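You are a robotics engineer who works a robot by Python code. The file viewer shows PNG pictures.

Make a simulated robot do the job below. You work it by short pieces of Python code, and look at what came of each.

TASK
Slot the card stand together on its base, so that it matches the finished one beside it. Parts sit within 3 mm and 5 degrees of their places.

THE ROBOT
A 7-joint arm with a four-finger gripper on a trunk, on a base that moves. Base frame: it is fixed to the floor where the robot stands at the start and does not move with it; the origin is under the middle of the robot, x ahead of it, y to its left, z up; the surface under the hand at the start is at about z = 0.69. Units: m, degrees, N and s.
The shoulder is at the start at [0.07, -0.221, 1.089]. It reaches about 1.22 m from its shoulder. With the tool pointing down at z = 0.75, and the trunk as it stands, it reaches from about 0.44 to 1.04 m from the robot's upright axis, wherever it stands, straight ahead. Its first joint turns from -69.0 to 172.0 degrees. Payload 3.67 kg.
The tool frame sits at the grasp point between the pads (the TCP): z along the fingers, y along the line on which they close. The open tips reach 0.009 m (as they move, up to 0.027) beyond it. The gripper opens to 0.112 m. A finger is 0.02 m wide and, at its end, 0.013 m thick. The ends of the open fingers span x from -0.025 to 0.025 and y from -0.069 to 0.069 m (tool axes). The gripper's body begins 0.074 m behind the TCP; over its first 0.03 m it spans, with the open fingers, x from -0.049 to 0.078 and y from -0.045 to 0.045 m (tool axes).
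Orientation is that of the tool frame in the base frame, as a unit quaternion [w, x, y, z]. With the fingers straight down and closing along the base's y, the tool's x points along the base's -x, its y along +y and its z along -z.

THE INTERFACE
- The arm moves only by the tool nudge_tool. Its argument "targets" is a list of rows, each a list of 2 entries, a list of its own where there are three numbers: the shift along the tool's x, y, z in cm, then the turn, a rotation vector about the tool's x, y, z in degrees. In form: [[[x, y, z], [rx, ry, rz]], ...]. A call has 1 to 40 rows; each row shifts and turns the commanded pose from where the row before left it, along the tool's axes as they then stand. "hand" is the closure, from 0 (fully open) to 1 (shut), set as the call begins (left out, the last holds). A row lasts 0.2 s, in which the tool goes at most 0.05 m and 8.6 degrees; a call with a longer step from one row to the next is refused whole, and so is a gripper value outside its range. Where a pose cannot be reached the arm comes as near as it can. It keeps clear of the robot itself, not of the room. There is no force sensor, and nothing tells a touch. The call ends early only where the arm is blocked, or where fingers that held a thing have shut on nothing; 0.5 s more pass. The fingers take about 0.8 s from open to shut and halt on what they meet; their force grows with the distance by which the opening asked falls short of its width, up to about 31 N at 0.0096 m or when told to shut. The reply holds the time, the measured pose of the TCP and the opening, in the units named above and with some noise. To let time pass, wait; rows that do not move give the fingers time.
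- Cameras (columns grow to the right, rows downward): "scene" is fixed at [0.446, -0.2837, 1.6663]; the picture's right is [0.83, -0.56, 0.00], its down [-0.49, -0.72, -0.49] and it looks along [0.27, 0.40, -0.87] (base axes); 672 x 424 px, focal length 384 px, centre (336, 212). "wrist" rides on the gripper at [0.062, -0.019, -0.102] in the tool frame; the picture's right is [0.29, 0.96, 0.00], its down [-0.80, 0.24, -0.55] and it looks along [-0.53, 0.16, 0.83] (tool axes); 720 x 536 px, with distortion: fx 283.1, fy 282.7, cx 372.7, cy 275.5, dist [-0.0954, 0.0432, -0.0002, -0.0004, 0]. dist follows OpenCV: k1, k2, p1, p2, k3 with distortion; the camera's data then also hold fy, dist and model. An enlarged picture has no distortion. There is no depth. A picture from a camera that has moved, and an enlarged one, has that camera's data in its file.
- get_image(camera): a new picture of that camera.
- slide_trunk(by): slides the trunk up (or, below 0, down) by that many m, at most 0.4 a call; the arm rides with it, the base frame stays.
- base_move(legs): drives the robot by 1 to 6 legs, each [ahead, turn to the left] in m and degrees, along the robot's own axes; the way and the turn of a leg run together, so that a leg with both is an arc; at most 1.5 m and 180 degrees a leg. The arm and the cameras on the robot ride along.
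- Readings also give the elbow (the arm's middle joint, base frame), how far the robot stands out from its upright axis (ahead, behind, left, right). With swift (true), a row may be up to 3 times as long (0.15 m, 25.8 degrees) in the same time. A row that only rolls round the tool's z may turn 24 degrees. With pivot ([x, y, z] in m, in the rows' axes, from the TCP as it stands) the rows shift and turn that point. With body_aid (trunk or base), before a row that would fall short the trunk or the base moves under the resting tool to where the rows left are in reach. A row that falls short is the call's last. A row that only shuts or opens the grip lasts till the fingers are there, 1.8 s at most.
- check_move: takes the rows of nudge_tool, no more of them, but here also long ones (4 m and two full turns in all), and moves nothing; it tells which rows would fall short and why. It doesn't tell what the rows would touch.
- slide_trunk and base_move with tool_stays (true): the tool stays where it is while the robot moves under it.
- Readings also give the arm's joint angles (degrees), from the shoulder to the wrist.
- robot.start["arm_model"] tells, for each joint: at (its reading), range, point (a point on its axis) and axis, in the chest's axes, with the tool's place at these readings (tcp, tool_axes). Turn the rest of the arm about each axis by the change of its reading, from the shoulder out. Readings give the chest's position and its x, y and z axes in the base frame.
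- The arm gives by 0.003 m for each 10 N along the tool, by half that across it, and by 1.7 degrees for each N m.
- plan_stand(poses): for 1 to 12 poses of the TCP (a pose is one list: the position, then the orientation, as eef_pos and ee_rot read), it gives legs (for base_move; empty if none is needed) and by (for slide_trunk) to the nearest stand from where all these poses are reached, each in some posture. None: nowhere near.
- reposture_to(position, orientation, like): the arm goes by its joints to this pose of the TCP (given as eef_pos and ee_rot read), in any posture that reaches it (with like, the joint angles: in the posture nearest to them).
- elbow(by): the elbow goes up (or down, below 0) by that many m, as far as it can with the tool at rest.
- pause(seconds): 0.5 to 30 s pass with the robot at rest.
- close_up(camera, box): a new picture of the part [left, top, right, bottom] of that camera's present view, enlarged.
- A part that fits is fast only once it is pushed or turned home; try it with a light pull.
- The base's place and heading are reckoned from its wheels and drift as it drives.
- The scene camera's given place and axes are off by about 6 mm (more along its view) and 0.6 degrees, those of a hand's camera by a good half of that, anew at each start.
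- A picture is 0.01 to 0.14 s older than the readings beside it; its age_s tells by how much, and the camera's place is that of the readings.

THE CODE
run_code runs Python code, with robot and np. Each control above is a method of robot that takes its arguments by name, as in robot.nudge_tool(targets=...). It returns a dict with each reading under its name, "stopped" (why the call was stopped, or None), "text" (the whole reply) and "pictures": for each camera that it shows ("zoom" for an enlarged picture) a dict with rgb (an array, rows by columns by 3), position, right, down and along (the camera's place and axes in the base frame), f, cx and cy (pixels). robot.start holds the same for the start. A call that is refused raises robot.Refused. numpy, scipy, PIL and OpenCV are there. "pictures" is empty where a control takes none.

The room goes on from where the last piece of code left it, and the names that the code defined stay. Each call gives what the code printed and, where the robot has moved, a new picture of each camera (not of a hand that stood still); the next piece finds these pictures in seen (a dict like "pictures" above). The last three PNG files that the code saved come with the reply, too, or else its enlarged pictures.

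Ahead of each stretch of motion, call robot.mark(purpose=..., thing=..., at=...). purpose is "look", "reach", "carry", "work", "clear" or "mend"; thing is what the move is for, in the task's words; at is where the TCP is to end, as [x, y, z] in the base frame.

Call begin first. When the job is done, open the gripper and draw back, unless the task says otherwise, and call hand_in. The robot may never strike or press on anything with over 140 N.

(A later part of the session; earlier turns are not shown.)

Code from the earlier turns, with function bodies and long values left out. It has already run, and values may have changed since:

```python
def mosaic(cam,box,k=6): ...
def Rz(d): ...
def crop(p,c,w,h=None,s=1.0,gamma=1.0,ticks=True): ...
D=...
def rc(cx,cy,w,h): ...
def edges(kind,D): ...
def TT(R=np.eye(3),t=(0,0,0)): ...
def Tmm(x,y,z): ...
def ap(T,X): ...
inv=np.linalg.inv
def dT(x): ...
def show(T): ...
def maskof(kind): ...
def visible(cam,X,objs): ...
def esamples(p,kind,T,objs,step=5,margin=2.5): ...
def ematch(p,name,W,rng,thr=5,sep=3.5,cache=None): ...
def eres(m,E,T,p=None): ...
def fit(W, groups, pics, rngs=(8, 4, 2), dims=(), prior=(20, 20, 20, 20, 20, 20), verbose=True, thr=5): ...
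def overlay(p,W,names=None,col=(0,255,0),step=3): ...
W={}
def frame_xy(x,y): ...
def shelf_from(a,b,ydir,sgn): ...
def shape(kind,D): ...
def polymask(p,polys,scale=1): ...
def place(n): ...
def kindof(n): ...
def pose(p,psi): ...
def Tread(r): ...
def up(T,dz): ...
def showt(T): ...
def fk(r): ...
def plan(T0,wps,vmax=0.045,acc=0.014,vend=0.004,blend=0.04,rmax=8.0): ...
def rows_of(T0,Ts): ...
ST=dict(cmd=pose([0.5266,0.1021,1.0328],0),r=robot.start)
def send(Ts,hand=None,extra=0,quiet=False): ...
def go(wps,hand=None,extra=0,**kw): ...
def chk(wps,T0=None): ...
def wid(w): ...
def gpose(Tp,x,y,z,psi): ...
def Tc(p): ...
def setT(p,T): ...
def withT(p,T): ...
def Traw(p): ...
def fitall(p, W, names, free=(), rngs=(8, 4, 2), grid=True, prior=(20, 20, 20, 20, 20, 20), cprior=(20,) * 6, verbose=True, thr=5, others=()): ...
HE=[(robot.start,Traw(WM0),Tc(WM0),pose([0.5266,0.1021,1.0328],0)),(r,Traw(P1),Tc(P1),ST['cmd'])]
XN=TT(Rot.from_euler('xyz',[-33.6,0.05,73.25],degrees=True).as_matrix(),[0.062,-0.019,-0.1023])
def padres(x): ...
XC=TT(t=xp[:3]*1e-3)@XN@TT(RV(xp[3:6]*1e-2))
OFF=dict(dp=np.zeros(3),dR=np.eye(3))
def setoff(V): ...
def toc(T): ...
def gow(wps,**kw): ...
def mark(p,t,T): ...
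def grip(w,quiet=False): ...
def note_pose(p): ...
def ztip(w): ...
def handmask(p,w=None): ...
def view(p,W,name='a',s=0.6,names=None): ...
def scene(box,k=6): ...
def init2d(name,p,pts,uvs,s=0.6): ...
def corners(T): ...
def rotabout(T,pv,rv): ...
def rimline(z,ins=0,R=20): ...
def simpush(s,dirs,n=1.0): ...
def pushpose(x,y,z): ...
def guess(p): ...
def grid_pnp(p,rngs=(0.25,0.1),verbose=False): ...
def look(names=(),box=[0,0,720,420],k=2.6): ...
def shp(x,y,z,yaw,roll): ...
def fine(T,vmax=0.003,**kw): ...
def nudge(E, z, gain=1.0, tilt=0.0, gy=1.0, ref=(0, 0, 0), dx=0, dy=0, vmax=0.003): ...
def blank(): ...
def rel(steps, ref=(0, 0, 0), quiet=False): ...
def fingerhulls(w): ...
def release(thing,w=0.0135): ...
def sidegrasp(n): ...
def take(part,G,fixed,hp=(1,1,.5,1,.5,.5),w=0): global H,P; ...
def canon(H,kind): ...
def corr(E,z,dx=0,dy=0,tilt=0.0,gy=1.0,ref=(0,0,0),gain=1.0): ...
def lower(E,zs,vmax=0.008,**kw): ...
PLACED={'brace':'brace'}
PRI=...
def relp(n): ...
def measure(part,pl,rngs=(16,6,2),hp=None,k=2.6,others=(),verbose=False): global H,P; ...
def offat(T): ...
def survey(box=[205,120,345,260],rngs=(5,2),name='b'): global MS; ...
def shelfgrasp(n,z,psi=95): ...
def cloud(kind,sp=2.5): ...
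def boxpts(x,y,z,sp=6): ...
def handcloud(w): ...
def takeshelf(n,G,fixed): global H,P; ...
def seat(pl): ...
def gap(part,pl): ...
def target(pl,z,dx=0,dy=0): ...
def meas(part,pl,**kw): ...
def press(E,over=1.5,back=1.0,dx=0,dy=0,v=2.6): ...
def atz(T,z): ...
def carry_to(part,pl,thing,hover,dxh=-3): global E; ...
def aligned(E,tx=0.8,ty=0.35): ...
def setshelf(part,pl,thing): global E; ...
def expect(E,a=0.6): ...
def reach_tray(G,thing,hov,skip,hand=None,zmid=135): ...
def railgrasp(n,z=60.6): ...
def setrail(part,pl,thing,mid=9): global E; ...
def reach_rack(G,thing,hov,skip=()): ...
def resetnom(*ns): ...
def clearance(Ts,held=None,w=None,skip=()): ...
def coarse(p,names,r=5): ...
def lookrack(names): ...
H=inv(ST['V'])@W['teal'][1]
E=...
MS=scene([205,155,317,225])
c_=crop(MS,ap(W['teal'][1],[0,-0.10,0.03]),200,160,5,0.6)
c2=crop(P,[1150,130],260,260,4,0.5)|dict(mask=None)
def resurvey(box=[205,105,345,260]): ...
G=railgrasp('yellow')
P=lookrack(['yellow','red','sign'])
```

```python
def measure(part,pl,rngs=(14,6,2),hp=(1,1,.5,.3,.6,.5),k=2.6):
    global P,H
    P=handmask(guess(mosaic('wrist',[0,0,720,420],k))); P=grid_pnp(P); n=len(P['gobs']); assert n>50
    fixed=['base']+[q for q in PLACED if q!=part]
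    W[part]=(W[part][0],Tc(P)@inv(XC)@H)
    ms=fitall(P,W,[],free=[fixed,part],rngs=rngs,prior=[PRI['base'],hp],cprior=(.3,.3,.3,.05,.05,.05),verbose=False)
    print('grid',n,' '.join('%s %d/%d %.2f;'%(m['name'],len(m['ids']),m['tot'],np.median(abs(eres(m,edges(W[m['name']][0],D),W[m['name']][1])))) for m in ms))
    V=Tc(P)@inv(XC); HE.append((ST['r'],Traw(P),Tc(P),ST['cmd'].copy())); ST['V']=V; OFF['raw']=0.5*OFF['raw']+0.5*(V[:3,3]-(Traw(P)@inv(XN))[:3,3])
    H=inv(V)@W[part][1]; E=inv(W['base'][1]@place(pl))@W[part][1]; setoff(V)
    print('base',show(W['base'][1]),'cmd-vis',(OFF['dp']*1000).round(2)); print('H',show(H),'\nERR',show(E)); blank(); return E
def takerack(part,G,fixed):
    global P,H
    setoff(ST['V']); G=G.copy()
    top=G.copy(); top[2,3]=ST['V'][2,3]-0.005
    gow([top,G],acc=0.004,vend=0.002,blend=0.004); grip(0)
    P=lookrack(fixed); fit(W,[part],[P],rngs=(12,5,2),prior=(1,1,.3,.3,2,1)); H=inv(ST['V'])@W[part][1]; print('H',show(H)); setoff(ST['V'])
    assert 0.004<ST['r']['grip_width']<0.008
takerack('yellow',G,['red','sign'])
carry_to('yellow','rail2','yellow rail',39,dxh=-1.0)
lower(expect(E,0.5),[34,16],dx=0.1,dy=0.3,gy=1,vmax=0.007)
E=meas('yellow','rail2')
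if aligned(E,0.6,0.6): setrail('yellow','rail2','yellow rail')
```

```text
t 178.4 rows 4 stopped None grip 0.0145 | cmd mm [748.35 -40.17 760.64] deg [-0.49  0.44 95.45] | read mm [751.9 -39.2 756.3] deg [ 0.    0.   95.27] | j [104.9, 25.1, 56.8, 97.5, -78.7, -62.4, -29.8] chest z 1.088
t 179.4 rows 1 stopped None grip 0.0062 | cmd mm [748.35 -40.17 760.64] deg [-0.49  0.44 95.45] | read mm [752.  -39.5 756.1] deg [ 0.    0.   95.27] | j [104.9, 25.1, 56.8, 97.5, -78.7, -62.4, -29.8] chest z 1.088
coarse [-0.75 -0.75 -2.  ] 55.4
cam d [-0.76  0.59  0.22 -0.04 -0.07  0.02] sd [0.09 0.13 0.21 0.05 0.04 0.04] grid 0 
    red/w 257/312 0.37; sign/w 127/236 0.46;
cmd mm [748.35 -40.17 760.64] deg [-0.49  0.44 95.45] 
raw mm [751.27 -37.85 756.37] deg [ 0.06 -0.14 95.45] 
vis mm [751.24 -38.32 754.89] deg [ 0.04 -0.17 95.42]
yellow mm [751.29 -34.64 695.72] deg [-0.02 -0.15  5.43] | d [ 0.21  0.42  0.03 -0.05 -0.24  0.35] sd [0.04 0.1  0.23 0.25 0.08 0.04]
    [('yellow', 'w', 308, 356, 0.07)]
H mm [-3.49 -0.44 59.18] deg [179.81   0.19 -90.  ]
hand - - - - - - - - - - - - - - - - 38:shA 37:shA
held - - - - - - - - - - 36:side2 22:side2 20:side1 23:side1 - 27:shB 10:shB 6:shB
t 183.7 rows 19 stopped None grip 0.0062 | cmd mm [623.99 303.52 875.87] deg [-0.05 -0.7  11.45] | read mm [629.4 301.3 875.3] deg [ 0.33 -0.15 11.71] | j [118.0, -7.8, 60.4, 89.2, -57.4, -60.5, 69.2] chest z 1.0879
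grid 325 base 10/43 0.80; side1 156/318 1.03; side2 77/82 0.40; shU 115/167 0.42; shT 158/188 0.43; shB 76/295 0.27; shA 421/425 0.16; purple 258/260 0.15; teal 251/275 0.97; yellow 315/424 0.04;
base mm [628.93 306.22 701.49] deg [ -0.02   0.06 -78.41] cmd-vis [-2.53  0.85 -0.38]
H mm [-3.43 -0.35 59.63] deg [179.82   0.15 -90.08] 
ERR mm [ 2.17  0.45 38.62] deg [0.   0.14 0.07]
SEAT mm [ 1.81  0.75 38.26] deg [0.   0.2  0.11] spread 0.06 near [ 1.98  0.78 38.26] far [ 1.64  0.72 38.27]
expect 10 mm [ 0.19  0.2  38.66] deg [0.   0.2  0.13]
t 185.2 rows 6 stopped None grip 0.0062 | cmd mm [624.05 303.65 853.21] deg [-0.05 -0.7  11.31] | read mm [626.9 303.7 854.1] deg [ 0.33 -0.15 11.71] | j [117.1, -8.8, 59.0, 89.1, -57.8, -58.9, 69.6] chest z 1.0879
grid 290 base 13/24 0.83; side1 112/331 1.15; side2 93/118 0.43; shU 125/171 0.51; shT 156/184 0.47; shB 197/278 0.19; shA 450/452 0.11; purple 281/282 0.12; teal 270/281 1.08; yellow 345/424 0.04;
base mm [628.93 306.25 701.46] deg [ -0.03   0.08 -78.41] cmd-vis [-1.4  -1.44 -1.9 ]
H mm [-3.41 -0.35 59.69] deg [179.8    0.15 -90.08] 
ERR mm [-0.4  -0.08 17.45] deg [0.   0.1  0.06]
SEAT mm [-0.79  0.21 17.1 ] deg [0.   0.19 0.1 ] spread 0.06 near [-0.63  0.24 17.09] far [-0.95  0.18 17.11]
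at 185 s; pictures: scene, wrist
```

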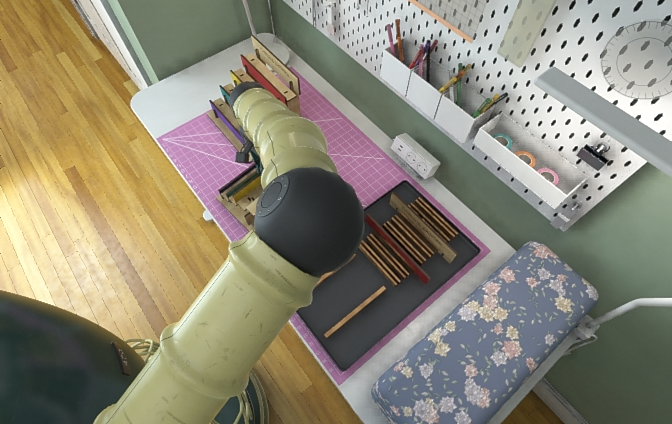

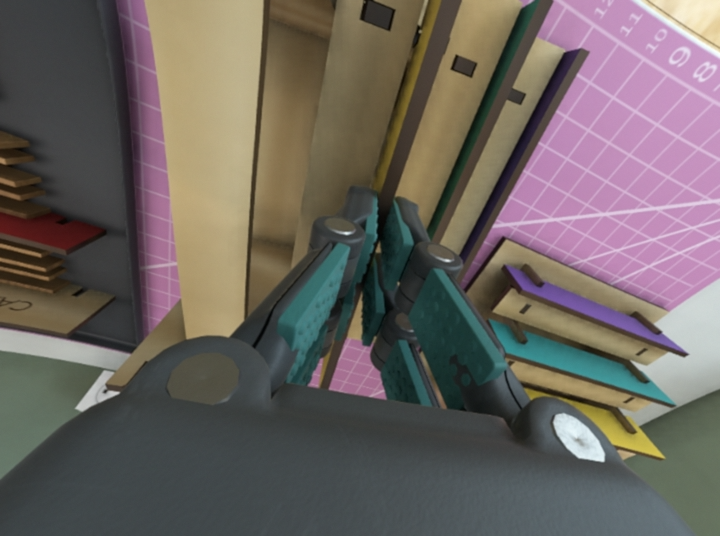

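```python
setrail('yellow','rail2','yellow rail')
```

```text
t 186.2 rows 3 stopped None grip 0.0062 | cmd mm [624.03 303.34 845.11] deg [-0.05 -0.7  11.31] | read mm [628.9 303.1 845.5] deg [ 0.33 -0.15 11.59] | j [116.1, -8.8, 59.0, 89.0, -58.9, -58.8, 70.1] chest z 1.089
grid 259 base 11/22 0.62; side1 134/281 0.98; side2 80/109 0.38; shU 129/175 0.53; shT 173/203 0.51; shB 112/270 0.12; shA 460/463 0.07; purple 293/294 0.12; teal 271/281 1.07; yellow 279/415 0.03;
base mm [628.95 306.26 701.45] deg [ -0.03   0.08 -78.41] cmd-vis [-1.57 -1.8  -0.59]
H mm [-3.39 -0.34 59.7 ] deg [179.78   0.14 -90.08] 
ERR mm [-0.39 -0.03  8.04] deg [-0.06  0.09  0.07]
SEAT mm [-0.79  0.26  7.69] deg [-0.06  0.17  0.11] spread 0.06 near [-0.62  0.29  7.79] far [-0.96  0.23  7.59]
t 187.3 rows 4 stopped None grip 0.0062 | cmd mm [624.02 303.35 836.12] deg [-0.05 -0.7  11.31] | read mm [628.4 302.  836.4] deg [ 0.34 -0.03 11.59] | j [115.7, -9.0, 58.4, 88.9, -59.0, -58.2, 70.0] chest z 1.089
grid 233 base 14/20 0.10; side1 183/289 1.12; side2 77/107 0.48; shU 134/178 0.50; shT 230/313 0.40; shB 210/264 0.19; shA 470/471 0.06; purple 304/305 0.15; teal 276/286 1.00; yellow 225/297 0.03;
base mm [629.14 306.07 701.45] deg [ -0.03   0.07 -78.41] cmd-vis [-1.92 -1.01 -1.49]
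H mm [-3.35 -0.32 59.7 ] deg [179.76   0.12 -90.08] 
ERR mm [ 0.2  -0.13 -0.05] deg [-0.17  0.15  0.08]
SEAT mm [-0.21  0.16 -0.4 ] deg [-0.17  0.23  0.11] spread 0.06 near [-0.03  0.19 -0.14] far [-0.39  0.13 -0.66]
at 187 s; pictures: scene, wrist
```

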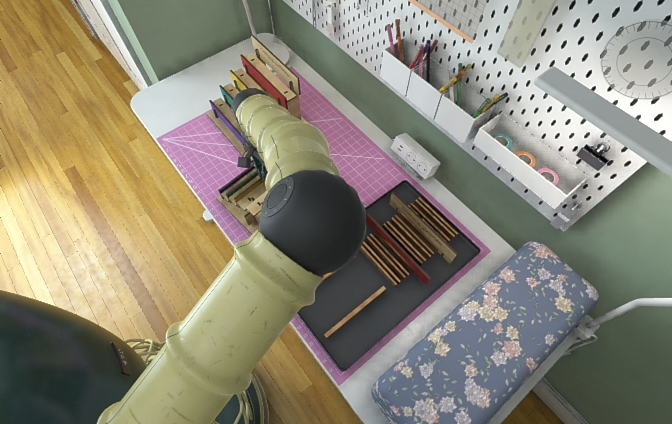

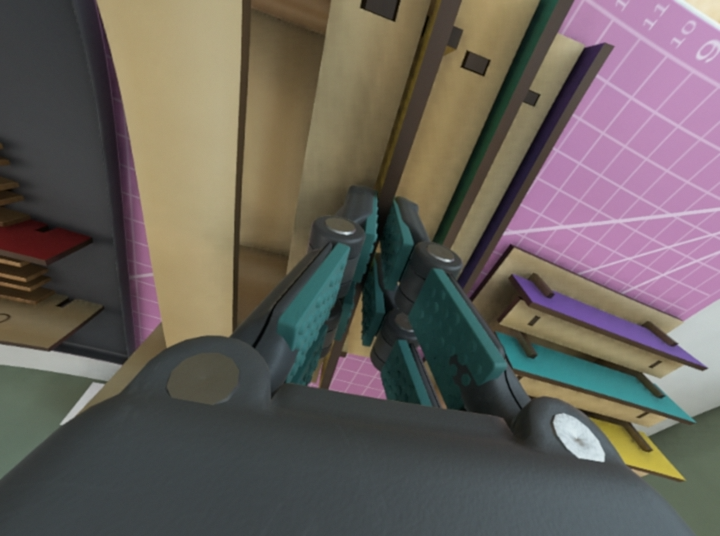

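```python
PLACED['yellow']='rail2'
release('yellow rail',0.015)
G=railgrasp('red',61.2); reach_rack(G,'red rail',0.019,['yellow'])
resurvey()
OFF['raw']=np.array([0.0,0.0,0.0])
P=lookrack(['red','sign']); view(P,W)
```

```text
t 187.9 rows 1 stopped None grip 0.0149 | cmd mm [624.02 303.35 836.12] deg [-0.05 -0.7  11.31] | read mm [628.2 302.4 836.7] deg [ 0.34 -0.03 11.14] | j [115.7, -9.1, 58.4, 88.9, -58.9, -58.1, 70.4] chest z 1.089
hand 11:shB 23:shA 21:shA 23:shA 23:shA - - - - - - - 29:red 12:red 8:red
t 191.6 rows 16 stopped None grip 0.0149 | cmd mm [811.16 -33.36 778.36] deg [-0.55  0.33 95.13] | read mm [816.5 -33.9 773.8] deg [ 0.32 -0.18 95.11] | j [103.1, 22.3, 59.3, 86.9, -74.9, -65.8, -37.1] chest z 1.0889
base mm [628.92 306.22 701.45] deg [  0.    -0.   -78.36]
   brace brace mm [-0.01 -0.04  0.  ] deg [0.   0.07 0.05]
   side1 sideR mm [ 0.45 -0.27  0.35] deg [ 0.03 -0.    0.12]
   side2 sideL mm [ 0.74 -0.07  0.35] deg [ 0.13 -0.    0.15]
   shU shelf0 mm [ 0.25 -0.05  0.03] deg [-0.01  0.   -0.03]
   shT shelf1 mm [0.21 0.15 0.08] deg [0.   0.   0.01]
   shB shelf2 mm [ 0.42 -0.2  -0.03] deg [-0.02  0.   -0.07]
   shA shelf3 mm [-0.07 -0.17  0.05] deg [-0.01  0.02 -0.04]
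   purple rail0 mm [ 0.43 -0.15 -0.04] deg [-0.01  0.38 -0.07]
   teal rail1 mm [ 0.22 -0.1   0.03] deg [-0.01  0.33 -0.05]
   yellow rail2 mm [ 0.56 -0.02 -0.07] deg [-0.03 -0.03 -0.23]
coarse [ 0.75 -1.25 -1.  ] 56.9
cam d [-0.    0.23  0.17 -0.01  0.    0.01] sd [0.1  0.23 0.24 0.05 0.04 0.03] grid 0 
    red/w 413/543 0.17; sign/w 8/350 4.37;
cmd mm [811.16 -33.36 778.36] deg [-0.55  0.33 95.13] 
raw mm [814.89 -32.29 773.37] deg [ 0.24 -0.09 95.04] 
vis mm [815.53 -33.26 772.36] deg [ 0.24 -0.09 95.03]
at 192 s; pictures: scene, wrist, b.png, a.png
```

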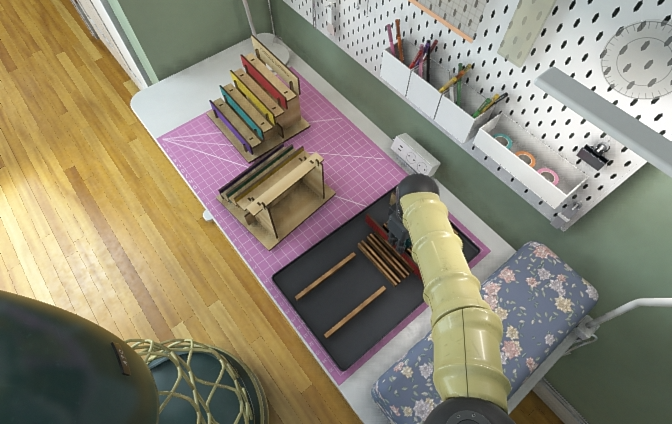

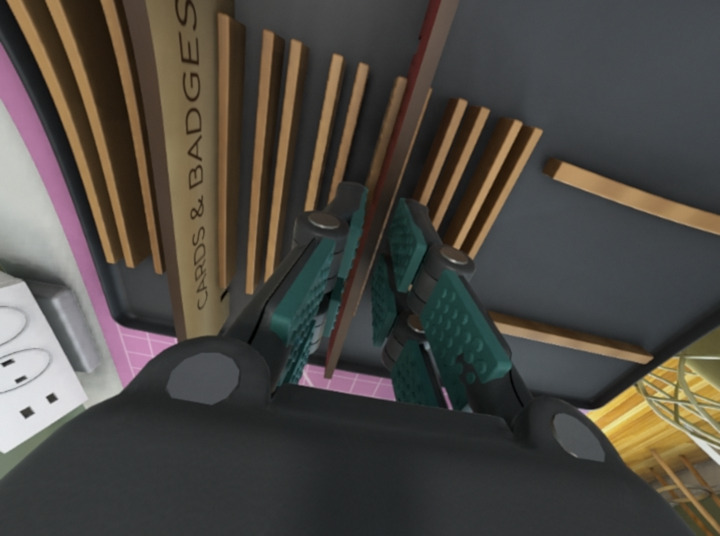

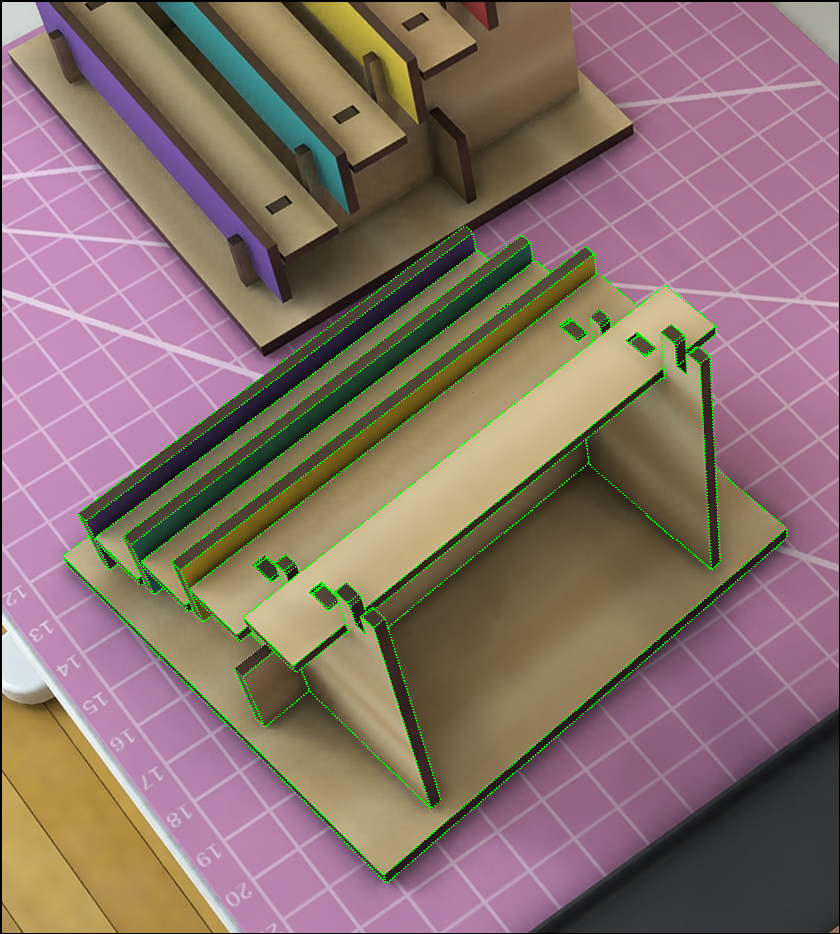

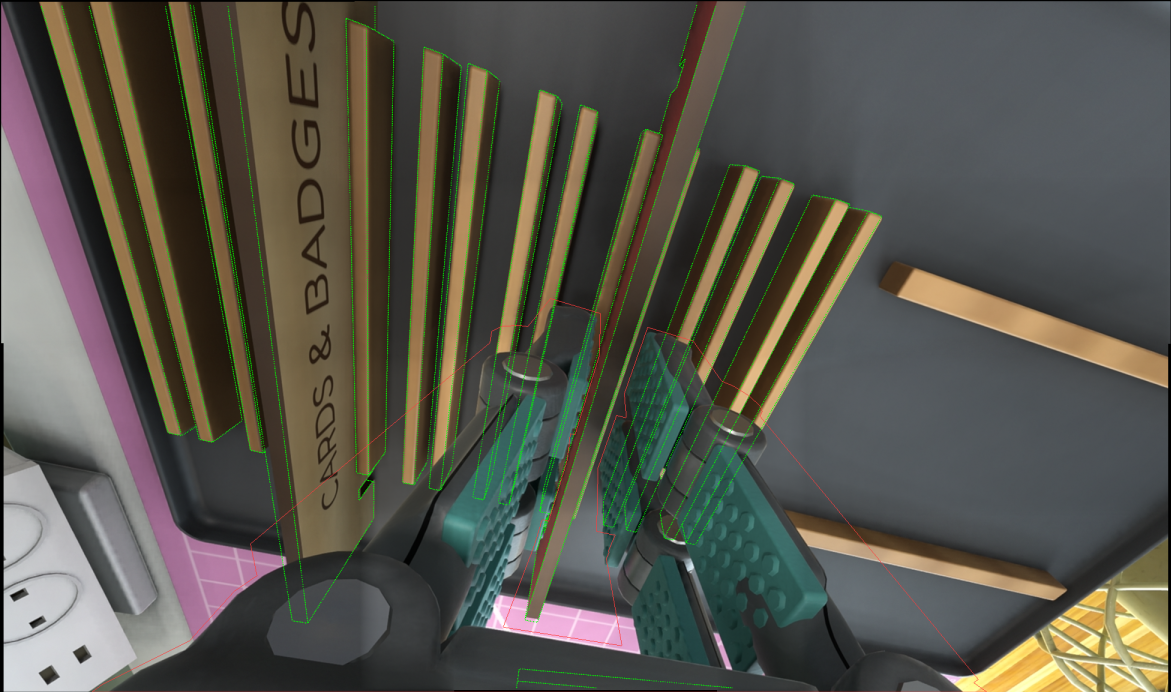

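```python
fit(W,['sign'],[P],rngs=(20,10,4,2),prior=(.5,.3,.1,.1,3,.3))
RW=['rack%d%d'%(i,s_) for i in range(8) for s_ in(-1,1)]
takerack('red',G,['sign']+RW[::3])
carry_to('red','rail3','red rail',39,dxh=-1.5)
lower(expect(E,0.5),[34,16],dx=0.1,dy=0.3,gy=1,vmax=0.007)
E=meas('red','rail3')
if aligned(E,0.9,0.6): setrail('red','rail3','red rail')
```

```text
sign mm [905.51 -21.11 695.87] deg [ 0.04 -0.59  5.24] | d [-0.64  0.   -0.06  0.01 -1.05 -0.05] sd [0.08 0.3  0.09 0.1  0.11 0.07]
    [('sign', 'w', 327, 350, 0.06)]
t 192.7 rows 4 stopped None grip 0.0149 | cmd mm [808.79 -33.7  762.71] deg [-0.79  0.43 95.29] | read mm [812.3 -33.8 756.6] deg [-0.08  0.08 95.11] | j [102.7, 22.0, 58.3, 87.5, -75.9, -64.4, -36.1] chest z 1.0889
t 193.3 rows 1 stopped None grip 0.0067 | cmd mm [808.79 -33.7  762.71] deg [-0.79  0.43 95.29] | read mm [812.8 -34.1 757.1] deg [-0.07  0.25 95.51] | j [102.7, 22.0, 58.3, 87.4, -75.9, -64.4, -36.5] chest z 1.0889
coarse [-0.5  1.5 -0.5] 63.4
cam d [-0.49 -0.03  0.13 -0.04  0.15  0.13] sd [0.03 0.05 0.03 0.03 0.01 0.03] grid 0 
    sign/w 361/381 0.52; rack0-1/w 182/191 0.12; rack11/w 84/215 0.62; rack3-1/w 244/249 0.67; rack41/w 99/425 0.16; rack71/w 268/274 0.46;
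cmd mm [808.79 -33.7  762.71] deg [-0.79  0.43 95.29] 
raw mm [812.02 -33.78 758.45] deg [-0.17  0.18 95.46] 
vis mm [812.41 -33.05 756.84] deg [-0.06  0.18 95.45]
red mm [813.82 -29.54 695.77] deg [-0.06 -1.92  5.44] | d [ 1.02 -0.02  0.26 -0.16 -3.99  0.41] sd [0.05 0.09 0.25 0.27 0.08 0.05]
    [('red', 'w', 241, 360, 0.11)]
H mm [-3.56 -1.68 61.06] deg [-179.88    1.86  -89.98]
hand - - - - - - - - - - - - - - - - -
held - - - - - - - - - - - 27:side2 21:side1 20:side1 27:shA 10:shA 6:shA
t 197.2 rows 18 stopped None grip 0.0059 | cmd mm [633.31 257.33 912.68] deg [ 1.69 -0.41 11.43] | read mm [636.6 254.4 911.9] deg [ 2.2   0.13 11.37] | j [121.1, -2.0, 60.4, 93.6, -55.3, -60.0, 66.6] chest z 1.0892
grid 426 base 122/125 0.06; side1 210/382 1.08; side2 4/4 0.75; shU 110/132 0.09; shT 146/162 0.25; shB 133/186 0.56; shA 171/293 0.60; purple 236/241 0.06; teal 242/244 0.20; yellow 248/260 0.25; red 364/419 0.08;
base mm [628.95 306.23 701.48] deg [ -0.02  -0.01 -78.37] cmd-vis [-1.22  0.38 -0.76]
H mm [-3.48 -1.23 61.63] deg [-179.83    1.31  -90.07] 
ERR mm [-0.57 -1.18 39.62] deg [ 0.07  0.88 -0.16]
SEAT mm [-1.16 -0.94 39.27] deg [ 0.08  0.86 -0.07] spread -0.01 near [-1.27 -0.94 39.15] far [-1.05 -0.93 39.39]
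expect 8 mm [-2.04 -0.74 39.38] deg [0.08 0.86 0.03]
t 199.1 rows 7 stopped None grip 0.0059 | cmd mm [634.75 255.43 889.3 ] deg [ 1.69 -0.41 11.4 ] | read mm [639.8 255.4 888.5] deg [ 2.2   0.12 11.48] | j [120.0, -2.7, 58.9, 93.5, -56.0, -58.2, 66.6] chest z 1.0892
grid 402 base 117/125 0.07; side1 109/293 1.13; side2 1/5 0.04; shU 120/139 0.09; shT 146/162 0.16; shB 149/193 0.47; shA 193/270 0.38; purple 257/266 0.10; teal 270/279 0.17; yellow 269/277 0.24; red 286/323 0.04;
base mm [628.91 306.19 701.49] deg [ -0.02  -0.02 -78.37] cmd-vis [-2.37 -0.89 -0.64]
H mm [-3.49 -1.07 61.78] deg [-179.84    1.12  -90.07] 
ERR mm [ 0.34  1.28 15.98] deg [ 0.03  1.09 -0.06]
SEAT mm [-0.25  1.52 15.62] deg [0.03 1.07 0.03] spread -0.01 near [-0.2   1.52 15.58] far [-0.29  1.53 15.67]
at 199 s; pictures: scene, wrist
```

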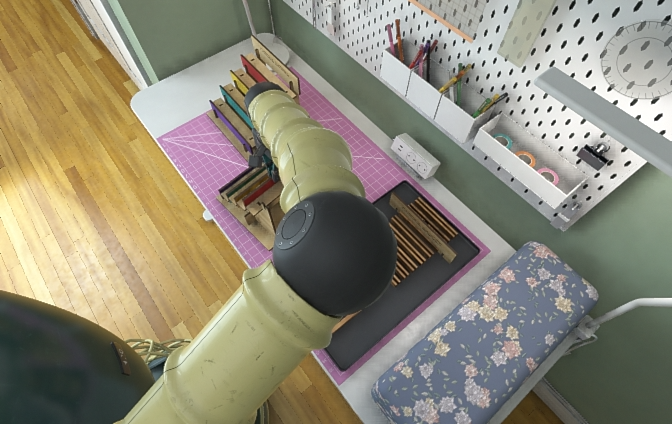

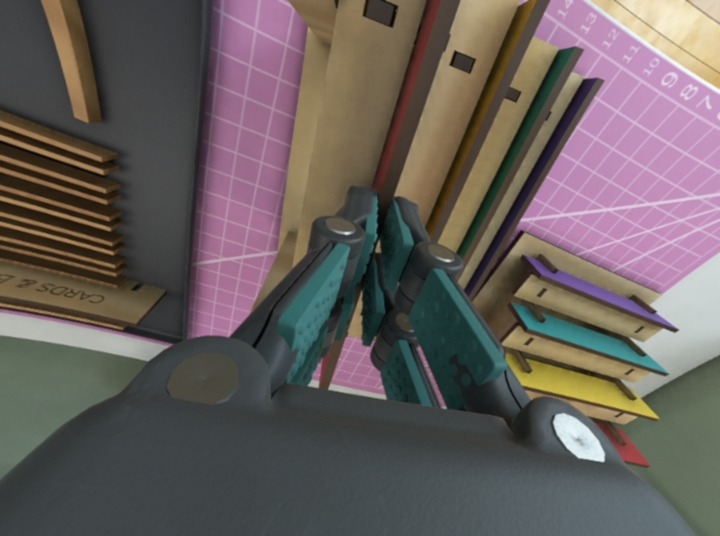

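```python
rel([(-0.05,-0.5,0),(-0.1,-0.9,-0.3)])
E=meas('red','rail3')
if aligned(E,0.9,0.7): setrail('red','rail3','red rail')
```

```text
t 199.6 rows 2 stopped None grip 0.0059 | cmd mm [633.85 255.35 889.  ] deg [ 1.69 -0.41 11.4 ] | read mm [639.9 255.4 888.4] deg [ 2.2   0.12 11.48] | j [120.1, -2.8, 58.8, 93.5, -56.0, -58.1, 66.6] chest z 1.0892
grid 399 base 117/125 0.08; side1 94/291 0.33; side2 1/5 0.09; shU 121/140 0.09; shT 147/163 0.18; shB 149/193 0.45; shA 197/272 0.37; purple 259/267 0.11; teal 271/279 0.17; yellow 268/276 0.25; red 289/322 0.04;
base mm [628.98 306.2  701.49] deg [ -0.02  -0.01 -78.37] cmd-vis [-3.27 -1.05 -0.76]
H mm [-3.48 -1.04 61.83] deg [-179.87    1.09  -90.08] 
ERR mm [ 0.27  1.21 15.74] deg [ 0.02  1.08 -0.09]
SEAT mm [-0.31  1.45 15.39] deg [ 0.02  1.07 -0.  ] spread -0.01 near [-0.32  1.45 15.36] far [-0.31  1.46 15.42]
at 200 s; pictures: scene, wrist
```

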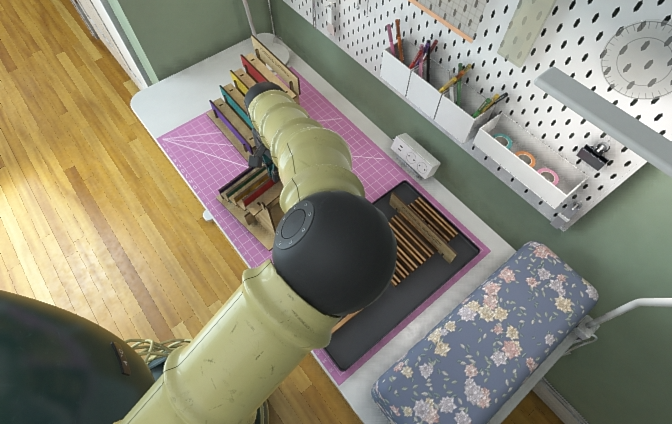

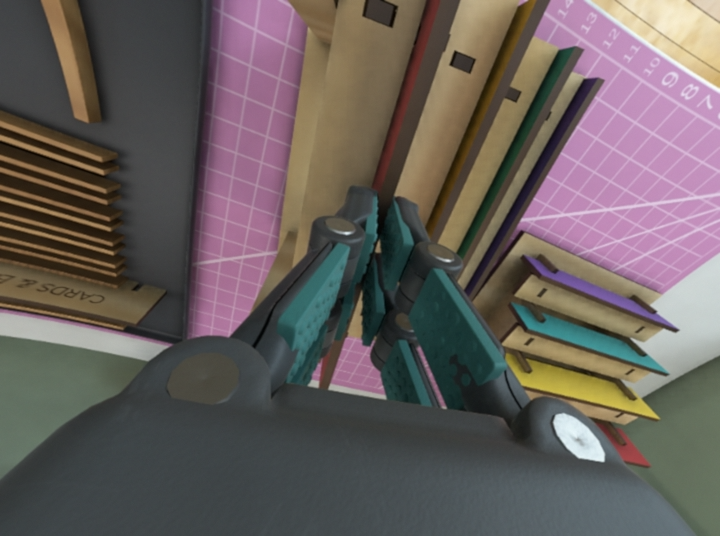

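```python
rel([(0,-0.15,-0.7),(0,-0.3,-1.6)])
E=meas('red','rail3')
if aligned(E,0.9,0.8): setrail('red','rail3','red rail')
```

```text
t 200.4 rows 2 stopped None grip 0.0059 | cmd mm [633.55 255.29 887.4 ] deg [ 1.69 -0.41 11.4 ] | read mm [638.1 254.4 887. ] deg [ 2.2   0.12 11.48] | j [120.0, -2.8, 58.7, 93.7, -56.1, -57.9, 66.7] chest z 1.0892
grid 397 base 115/124 0.16; side1 114/302 0.94; shU 120/138 0.06; shT 146/163 0.15; shB 150/193 0.46; shA 193/274 0.37; purple 259/267 0.12; teal 272/280 0.16; yellow 271/280 0.24; red 268/321 0.04;
base mm [628.94 306.16 701.49] deg [ -0.02  -0.01 -78.39] cmd-vis [-2.72 -0.85 -0.23]
H mm [-3.33 -1.01 61.84] deg [-179.91    1.04  -90.09] 
ERR mm [ 0.32  0.24 13.6 ] deg [-0.02  1.09 -0.06]
SEAT mm [-0.27  0.49 13.25] deg [-0.02  1.08  0.04] spread -0.01 near [-0.21  0.48 13.29] far [-0.33  0.49 13.22]
t 201.2 rows 3 stopped None grip 0.0059 | cmd mm [633.38 255.14 883.15] deg [ 1.69 -0.41 11.4 ] | read mm [638.2 254.3 881.7] deg [ 2.21  0.24 11.48] | j [119.4, -2.7, 58.9, 93.6, -56.7, -58.1, 67.1] chest z 1.0892
grid 398 base 116/125 0.28; side1 110/291 1.46; side2 6/10 0.79; shU 122/138 0.04; shT 149/168 0.20; shB 152/196 0.43; shA 189/274 0.36; purple 262/270 0.15; teal 276/285 0.15; yellow 272/281 0.25; red 254/313 0.04;
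base mm [629.18 306.16 701.47] deg [ -0.03  -0.01 -78.41] cmd-vis [-2.97 -0.94 -0.62]
H mm [-3.19 -0.98 61.83] deg [-179.94    0.99  -90.09] 
ERR mm [ 0.27 -0.09  9.77] deg [-0.07  1.18 -0.07]
SEAT mm [-0.31  0.15  9.42] deg [-0.07  1.17  0.02] spread -0.01 near [-0.27  0.15  9.54] far [-0.35  0.16  9.3 ]
t 202.4 rows 5 stopped None grip 0.0059 | cmd mm [633.38 255.14 872.43] deg [ 1.69 -0.41 11.4 ] | read mm [639.2 254.7 873.5] deg [ 2.21  0.24 11.6 ] | j [119.0, -2.9, 58.3, 93.7, -57.0, -57.3, 67.0] chest z 1.0892
grid 380 base 117/125 1.93; side1 155/267 1.50; side2 21/30 1.18; shU 125/131 0.08; shT 163/169 0.21; shB 166/216 0.33; shA 202/268 0.17; purple 270/277 0.13; teal 293/294 0.15; yellow 281/283 0.18; red 181/293 0.04;
base mm [629.27 305.67 701.42] deg [ -0.03  -0.   -78.33] cmd-vis [-2.77 -0.33 -1.86]
H mm [-3.04 -0.98 61.74] deg [-179.99    0.92  -90.11] 
ERR mm [ 0.25 -0.7   0.44] deg [-0.21  1.29 -0.04]
SEAT mm [-0.33 -0.45  0.09] deg [-0.21  1.28  0.05] spread -0.01 near [-0.25 -0.45  0.41] far [-0.41 -0.45 -0.24]
at 202 s; pictures: scene, wrist
```

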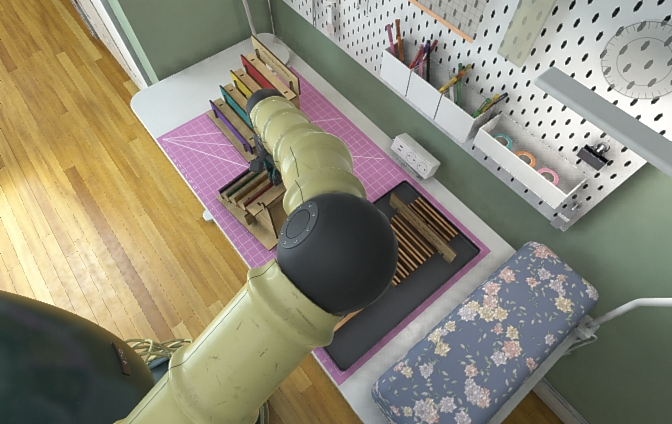

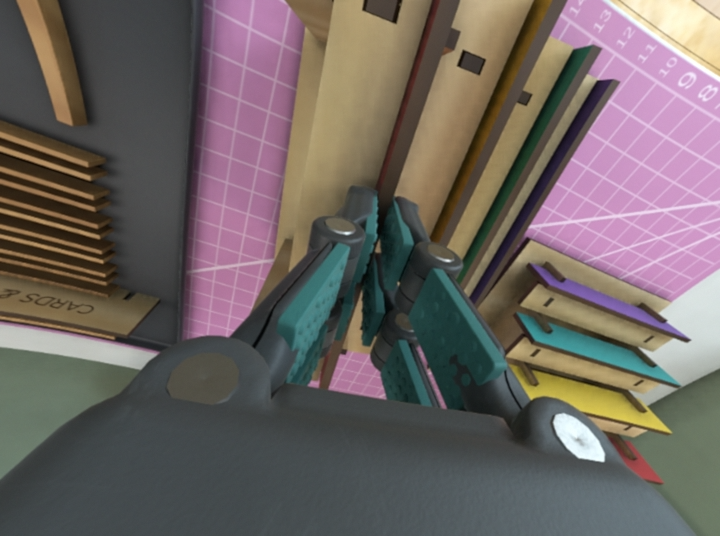

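```python
PLACED['red']='rail3'
release('red rail',0.015)
G=railgrasp('sign',66.6); reach_rack(G,'sign',0.031,['red'])
resurvey()
OFF['raw']=np.array([0.0,0.0,0.0])
P=lookrack(['sign']+RW[::3]); view(P,W)
```

```text
t 203.0 rows 1 stopped None grip 0.015 | cmd mm [633.38 255.14 872.43] deg [ 1.69 -0.41 11.4 ] | read mm [640.  253.5 871.9] deg [ 2.34  0.34 11.6 ] | j [119.0, -3.0, 58.2, 93.7, -57.0, -57.2, 67.0] chest z 1.0891
hand 11:shA 26:shA 30:shA 31:shA - - - - - - - - 27:sign 11:sign 8:sign
t 206.7 rows 16 stopped None grip 0.015 | cmd mm [904.33 -24.71 796.13] deg [-0.37  0.15 95.16] | read mm [909.3 -27.2 790.4] deg [ 0.47 -0.35 95.1 ] | j [99.8, 16.5, 62.2, 68.9, -70.8, -70.9, -48.3] chest z 1.0893
base mm [628.94 306.21 701.45] deg [  0.     0.   -78.37]
   brace brace mm [ 0.21 -0.06  0.  ] deg [ 0.   -0.04  0.04]
   side1 sideR mm [ 1.31 -0.27  0.35] deg [ 0.04 -0.    0.06]
   side2 sideL mm [ 1.4  -0.07  0.35] deg [0.09 0.   0.09]
   shU shelf0 mm [ 0.86 -0.06 -0.  ] deg [-0.02 -0.   -0.02]
   shT shelf1 mm [0.81 0.15 0.03] deg [-0.    0.    0.04]
   shB shelf2 mm [ 1.   -0.11 -0.06] deg [-0.03 -0.   -0.04]
   shA shelf3 mm [ 0.47 -0.18  0.03] deg [-0.03  0.09 -0.  ]
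   purple rail0 mm [ 0.95 -0.14 -0.06] deg [-0.03  0.47 -0.03]
   teal rail1 mm [ 0.75 -0.1   0.  ] deg [-0.02  0.42 -0.02]
   yellow rail2 mm [ 0.94  0.03 -0.04] deg [-0.04  0.4  -0.2 ]
   red rail3 mm [ 0.88 -0.04 -0.01] deg [-0.01  0.5  -0.04]
coarse [ 1.   0.  -0.5] 59.1
cam d [-0.16 -0.29  0.56 -0.04  0.06  0.06] sd [0.08 0.08 0.04 0.04 0.03 0.03] grid 0 
    sign/w 15/540 0.66; rack0-1/w 217/218 0.30; rack11/w 145/285 0.45; rack3-1/w 151/152 0.42; rack41/w 104/185 0.91; rack6-1/w 39/195 1.84; rack71/w 308/338 0.33;
cmd mm [904.33 -24.71 796.13] deg [-0.37  0.15 95.16] 
raw mm [907.81 -26.91 789.94] deg [ 0.45 -0.26 95.03] 
vis mm [908.84 -26.77 788.83] deg [ 0.5  -0.27 95.01]
at 207 s; pictures: scene, wrist, b.png, a.png
```

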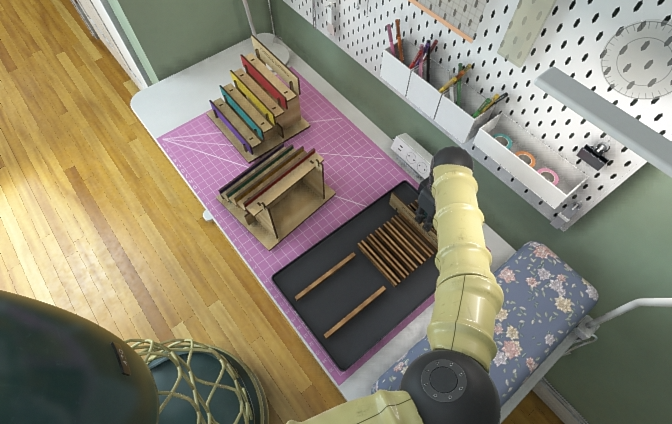

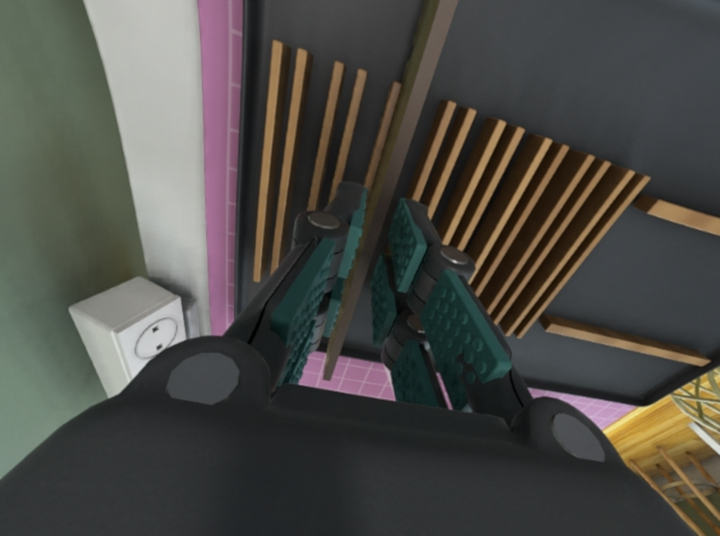

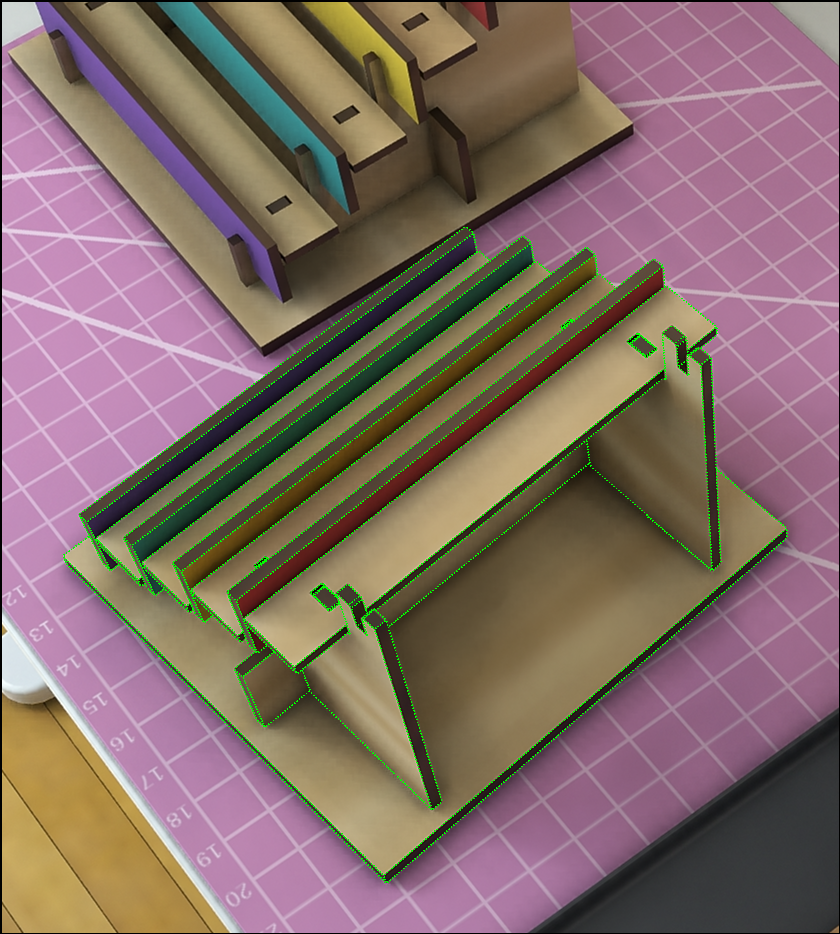

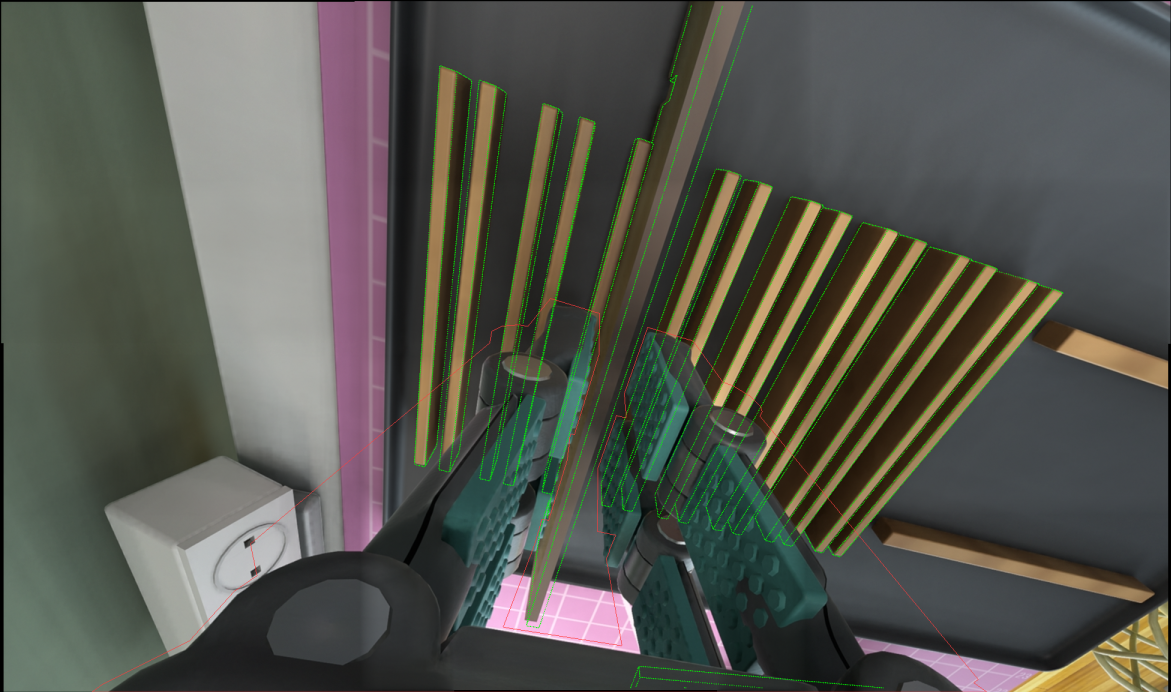

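```python
print(show(W['sign'][1]))
fit(W,['sign'],[P],rngs=(20,10,4,2),prior=(.5,.3,.1,.1,3,.3))
print(show(W['sign'][1]))
G=railgrasp('sign',66.6); print(show(G), show(ST['V']))
view(P,W)
```

```text
mm [905.51 -21.11 695.87] deg [ 0.04 -0.59  5.24]
sign mm [906.38 -21.06 695.9 ] deg [0.02 0.26 5.24] | d [ 0.87 -0.03  0.02 -0.03  1.48  0.01] sd [0.04 0.16 0.1  0.1  0.06 0.03]
    [('sign', 'w', 390, 530, 0.11)]
mm [906.38 -21.06 695.9 ] deg [0.02 0.26 5.24]
mm [906.75 -25.05 762.5 ] deg [180.    0.  -84.8] mm [908.84 -26.77 788.83] deg [179.5    0.27 -84.99]
at 207 s; pictures: a.png
```

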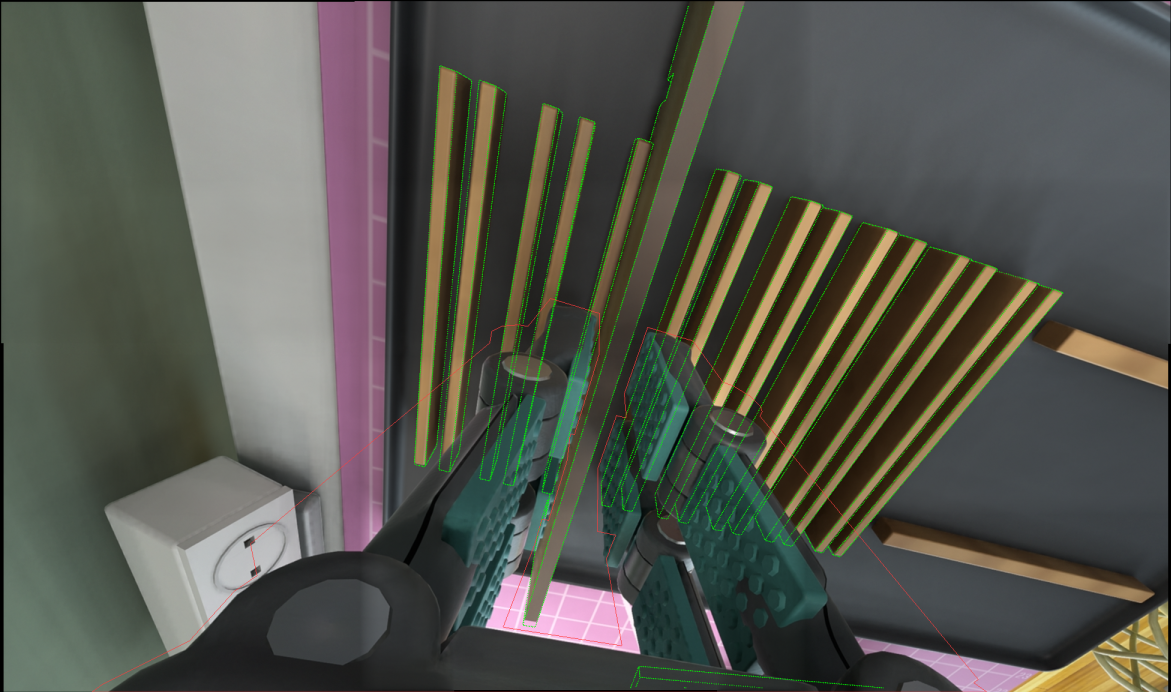

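```python
mark('reach','sign',G)
takerack('sign',G,RW[::3]); print(ST['r']['grip_width']); view(P,W)
```

```text
t 207.9 rows 5 stopped None grip 0.015 | cmd mm [902.24 -22.99 769.8 ] deg [-0.87  0.43 95.35] | read mm [905.3 -23.3 765.1] deg [ 0.08 -0.08 95.11] | j [98.9, 15.9, 60.9, 69.2, -71.4, -68.9, -47.5] chest z 1.0892
t 208.5 rows 1 stopped None grip 0.0059 | cmd mm [902.24 -22.99 769.8 ] deg [-0.87  0.43 95.35] | read mm [907.4 -23.1 765.4] deg [-0.15  0.33 95.35] | j [98.9, 15.7, 60.7, 69.1, -71.7, -68.8, -47.7] chest z 1.0893
coarse [ 0.75 -0.5   0.25] 65.9
cam d [-0.25 -0.    0.23  0.05  0.02  0.16] sd [0.05 0.06 0.03 0.03 0.02 0.02] grid 0 
    rack0-1/w 223/253 0.20; rack11/w 129/230 0.46; rack3-1/w 189/191 0.13; rack41/w 80/210 1.02; rack6-1/w 107/250 0.69; rack71/w 408/415 0.25;
cmd mm [902.24 -22.99 769.8 ] deg [-0.87  0.43 95.35] 
raw mm [904.68 -22.89 764.29] deg [-0.13  0.25 95.44] 
vis mm [906.64 -23.1  763.21] deg [-0.08  0.29 95.36]
sign mm [906.92 -20.52 695.76] deg [ 0.06 -0.06  5.32] | d [ 0.58  0.5  -0.14  0.06 -0.55  0.14] sd [0.05 0.11 0.22 0.26 0.06 0.05]
    [('sign', 'w', 300, 361, 0.05)]
H mm [-2.89 -0.43 67.43] deg [-179.65   -0.02  -89.96]
0.0059
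at 209 s; pictures: scene, wrist, a.png
```

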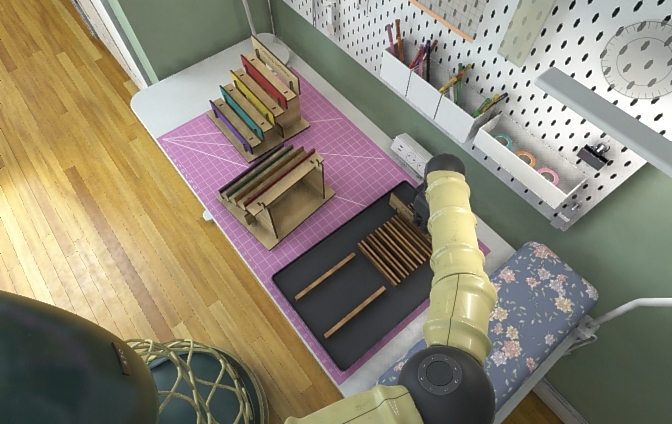

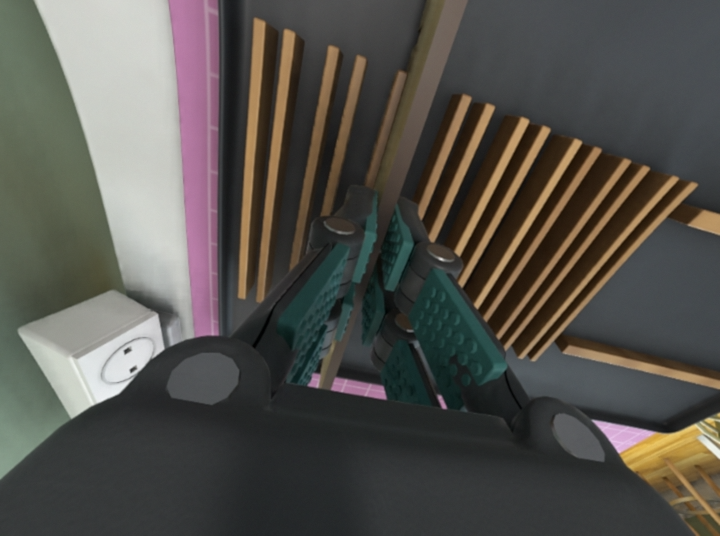

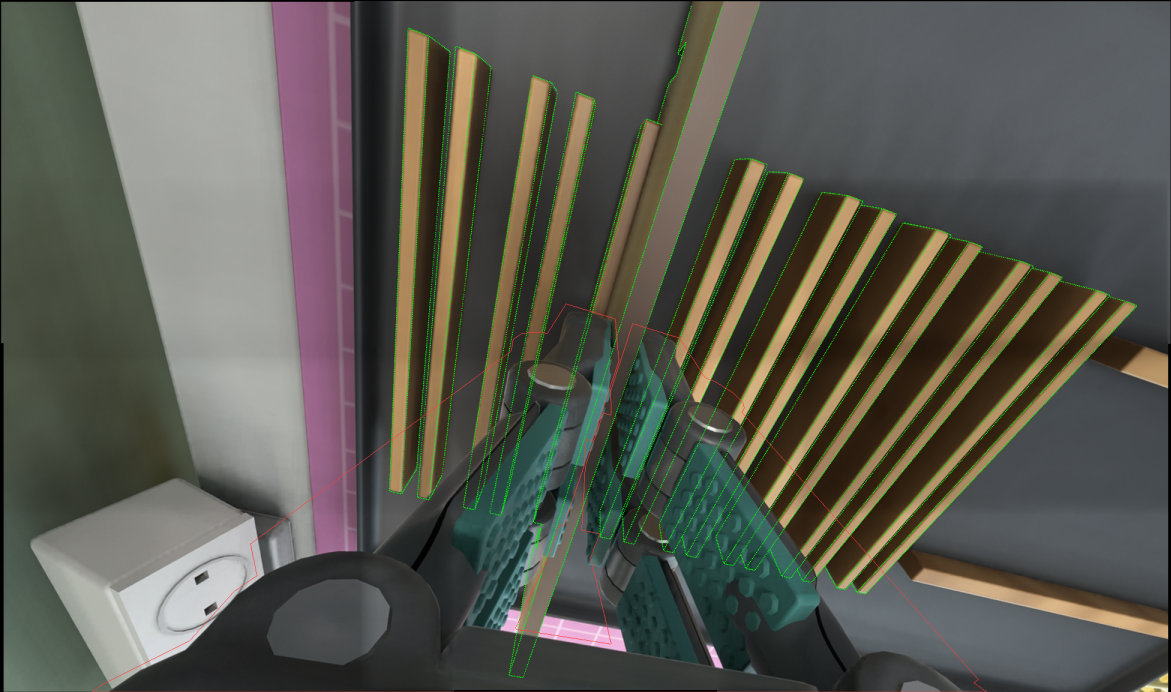

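```python
carry_to('sign','sign','sign',41,dxh=-1.0)
```

```text
hand - - - - - - - - - - - - - - -
held - - - - - - - - - - - 29:side2 24:side1 12:side1 8:side1
t 212.1 rows 16 stopped None grip 0.0059 | cmd mm [644.29 207.87 949.22] deg [-0.28 -0.19 11.54] | read mm [650.8 206.6 948. ] deg [ 0.13  0.1  11.48] | j [124.1, 2.2, 60.0, 95.6, -54.3, -63.5, 63.8] chest z 1.0889
grid 380 base 125/127 0.07; side1 105/294 0.48; shU 116/129 0.21; shT 123/139 0.05; shB 135/181 0.28; shA 146/199 0.45; purple 242/250 0.09; teal 246/253 0.11; yellow 256/258 0.10; red 262/273 0.43; sign 372/429 0.09;
base mm [628.98 306.22 701.45] deg [ -0.01  -0.03 -78.36] cmd-vis [-3.82 -0.53 -0.59]
H mm [-2.71 -0.34 68.59] deg [-179.58    0.02  -90.05] 
ERR mm [ 0.97  1.48 40.73] deg [ 0.25  0.01 -0.12]
SEAT mm [-0.39  1.71 40.39] deg [ 0.26 -0.02 -0.09] spread 0.10 near [-0.52  1.76 39.98] far [-0.26  1.66 40.79]
at 212 s; pictures: scene, wrist, a.png
```

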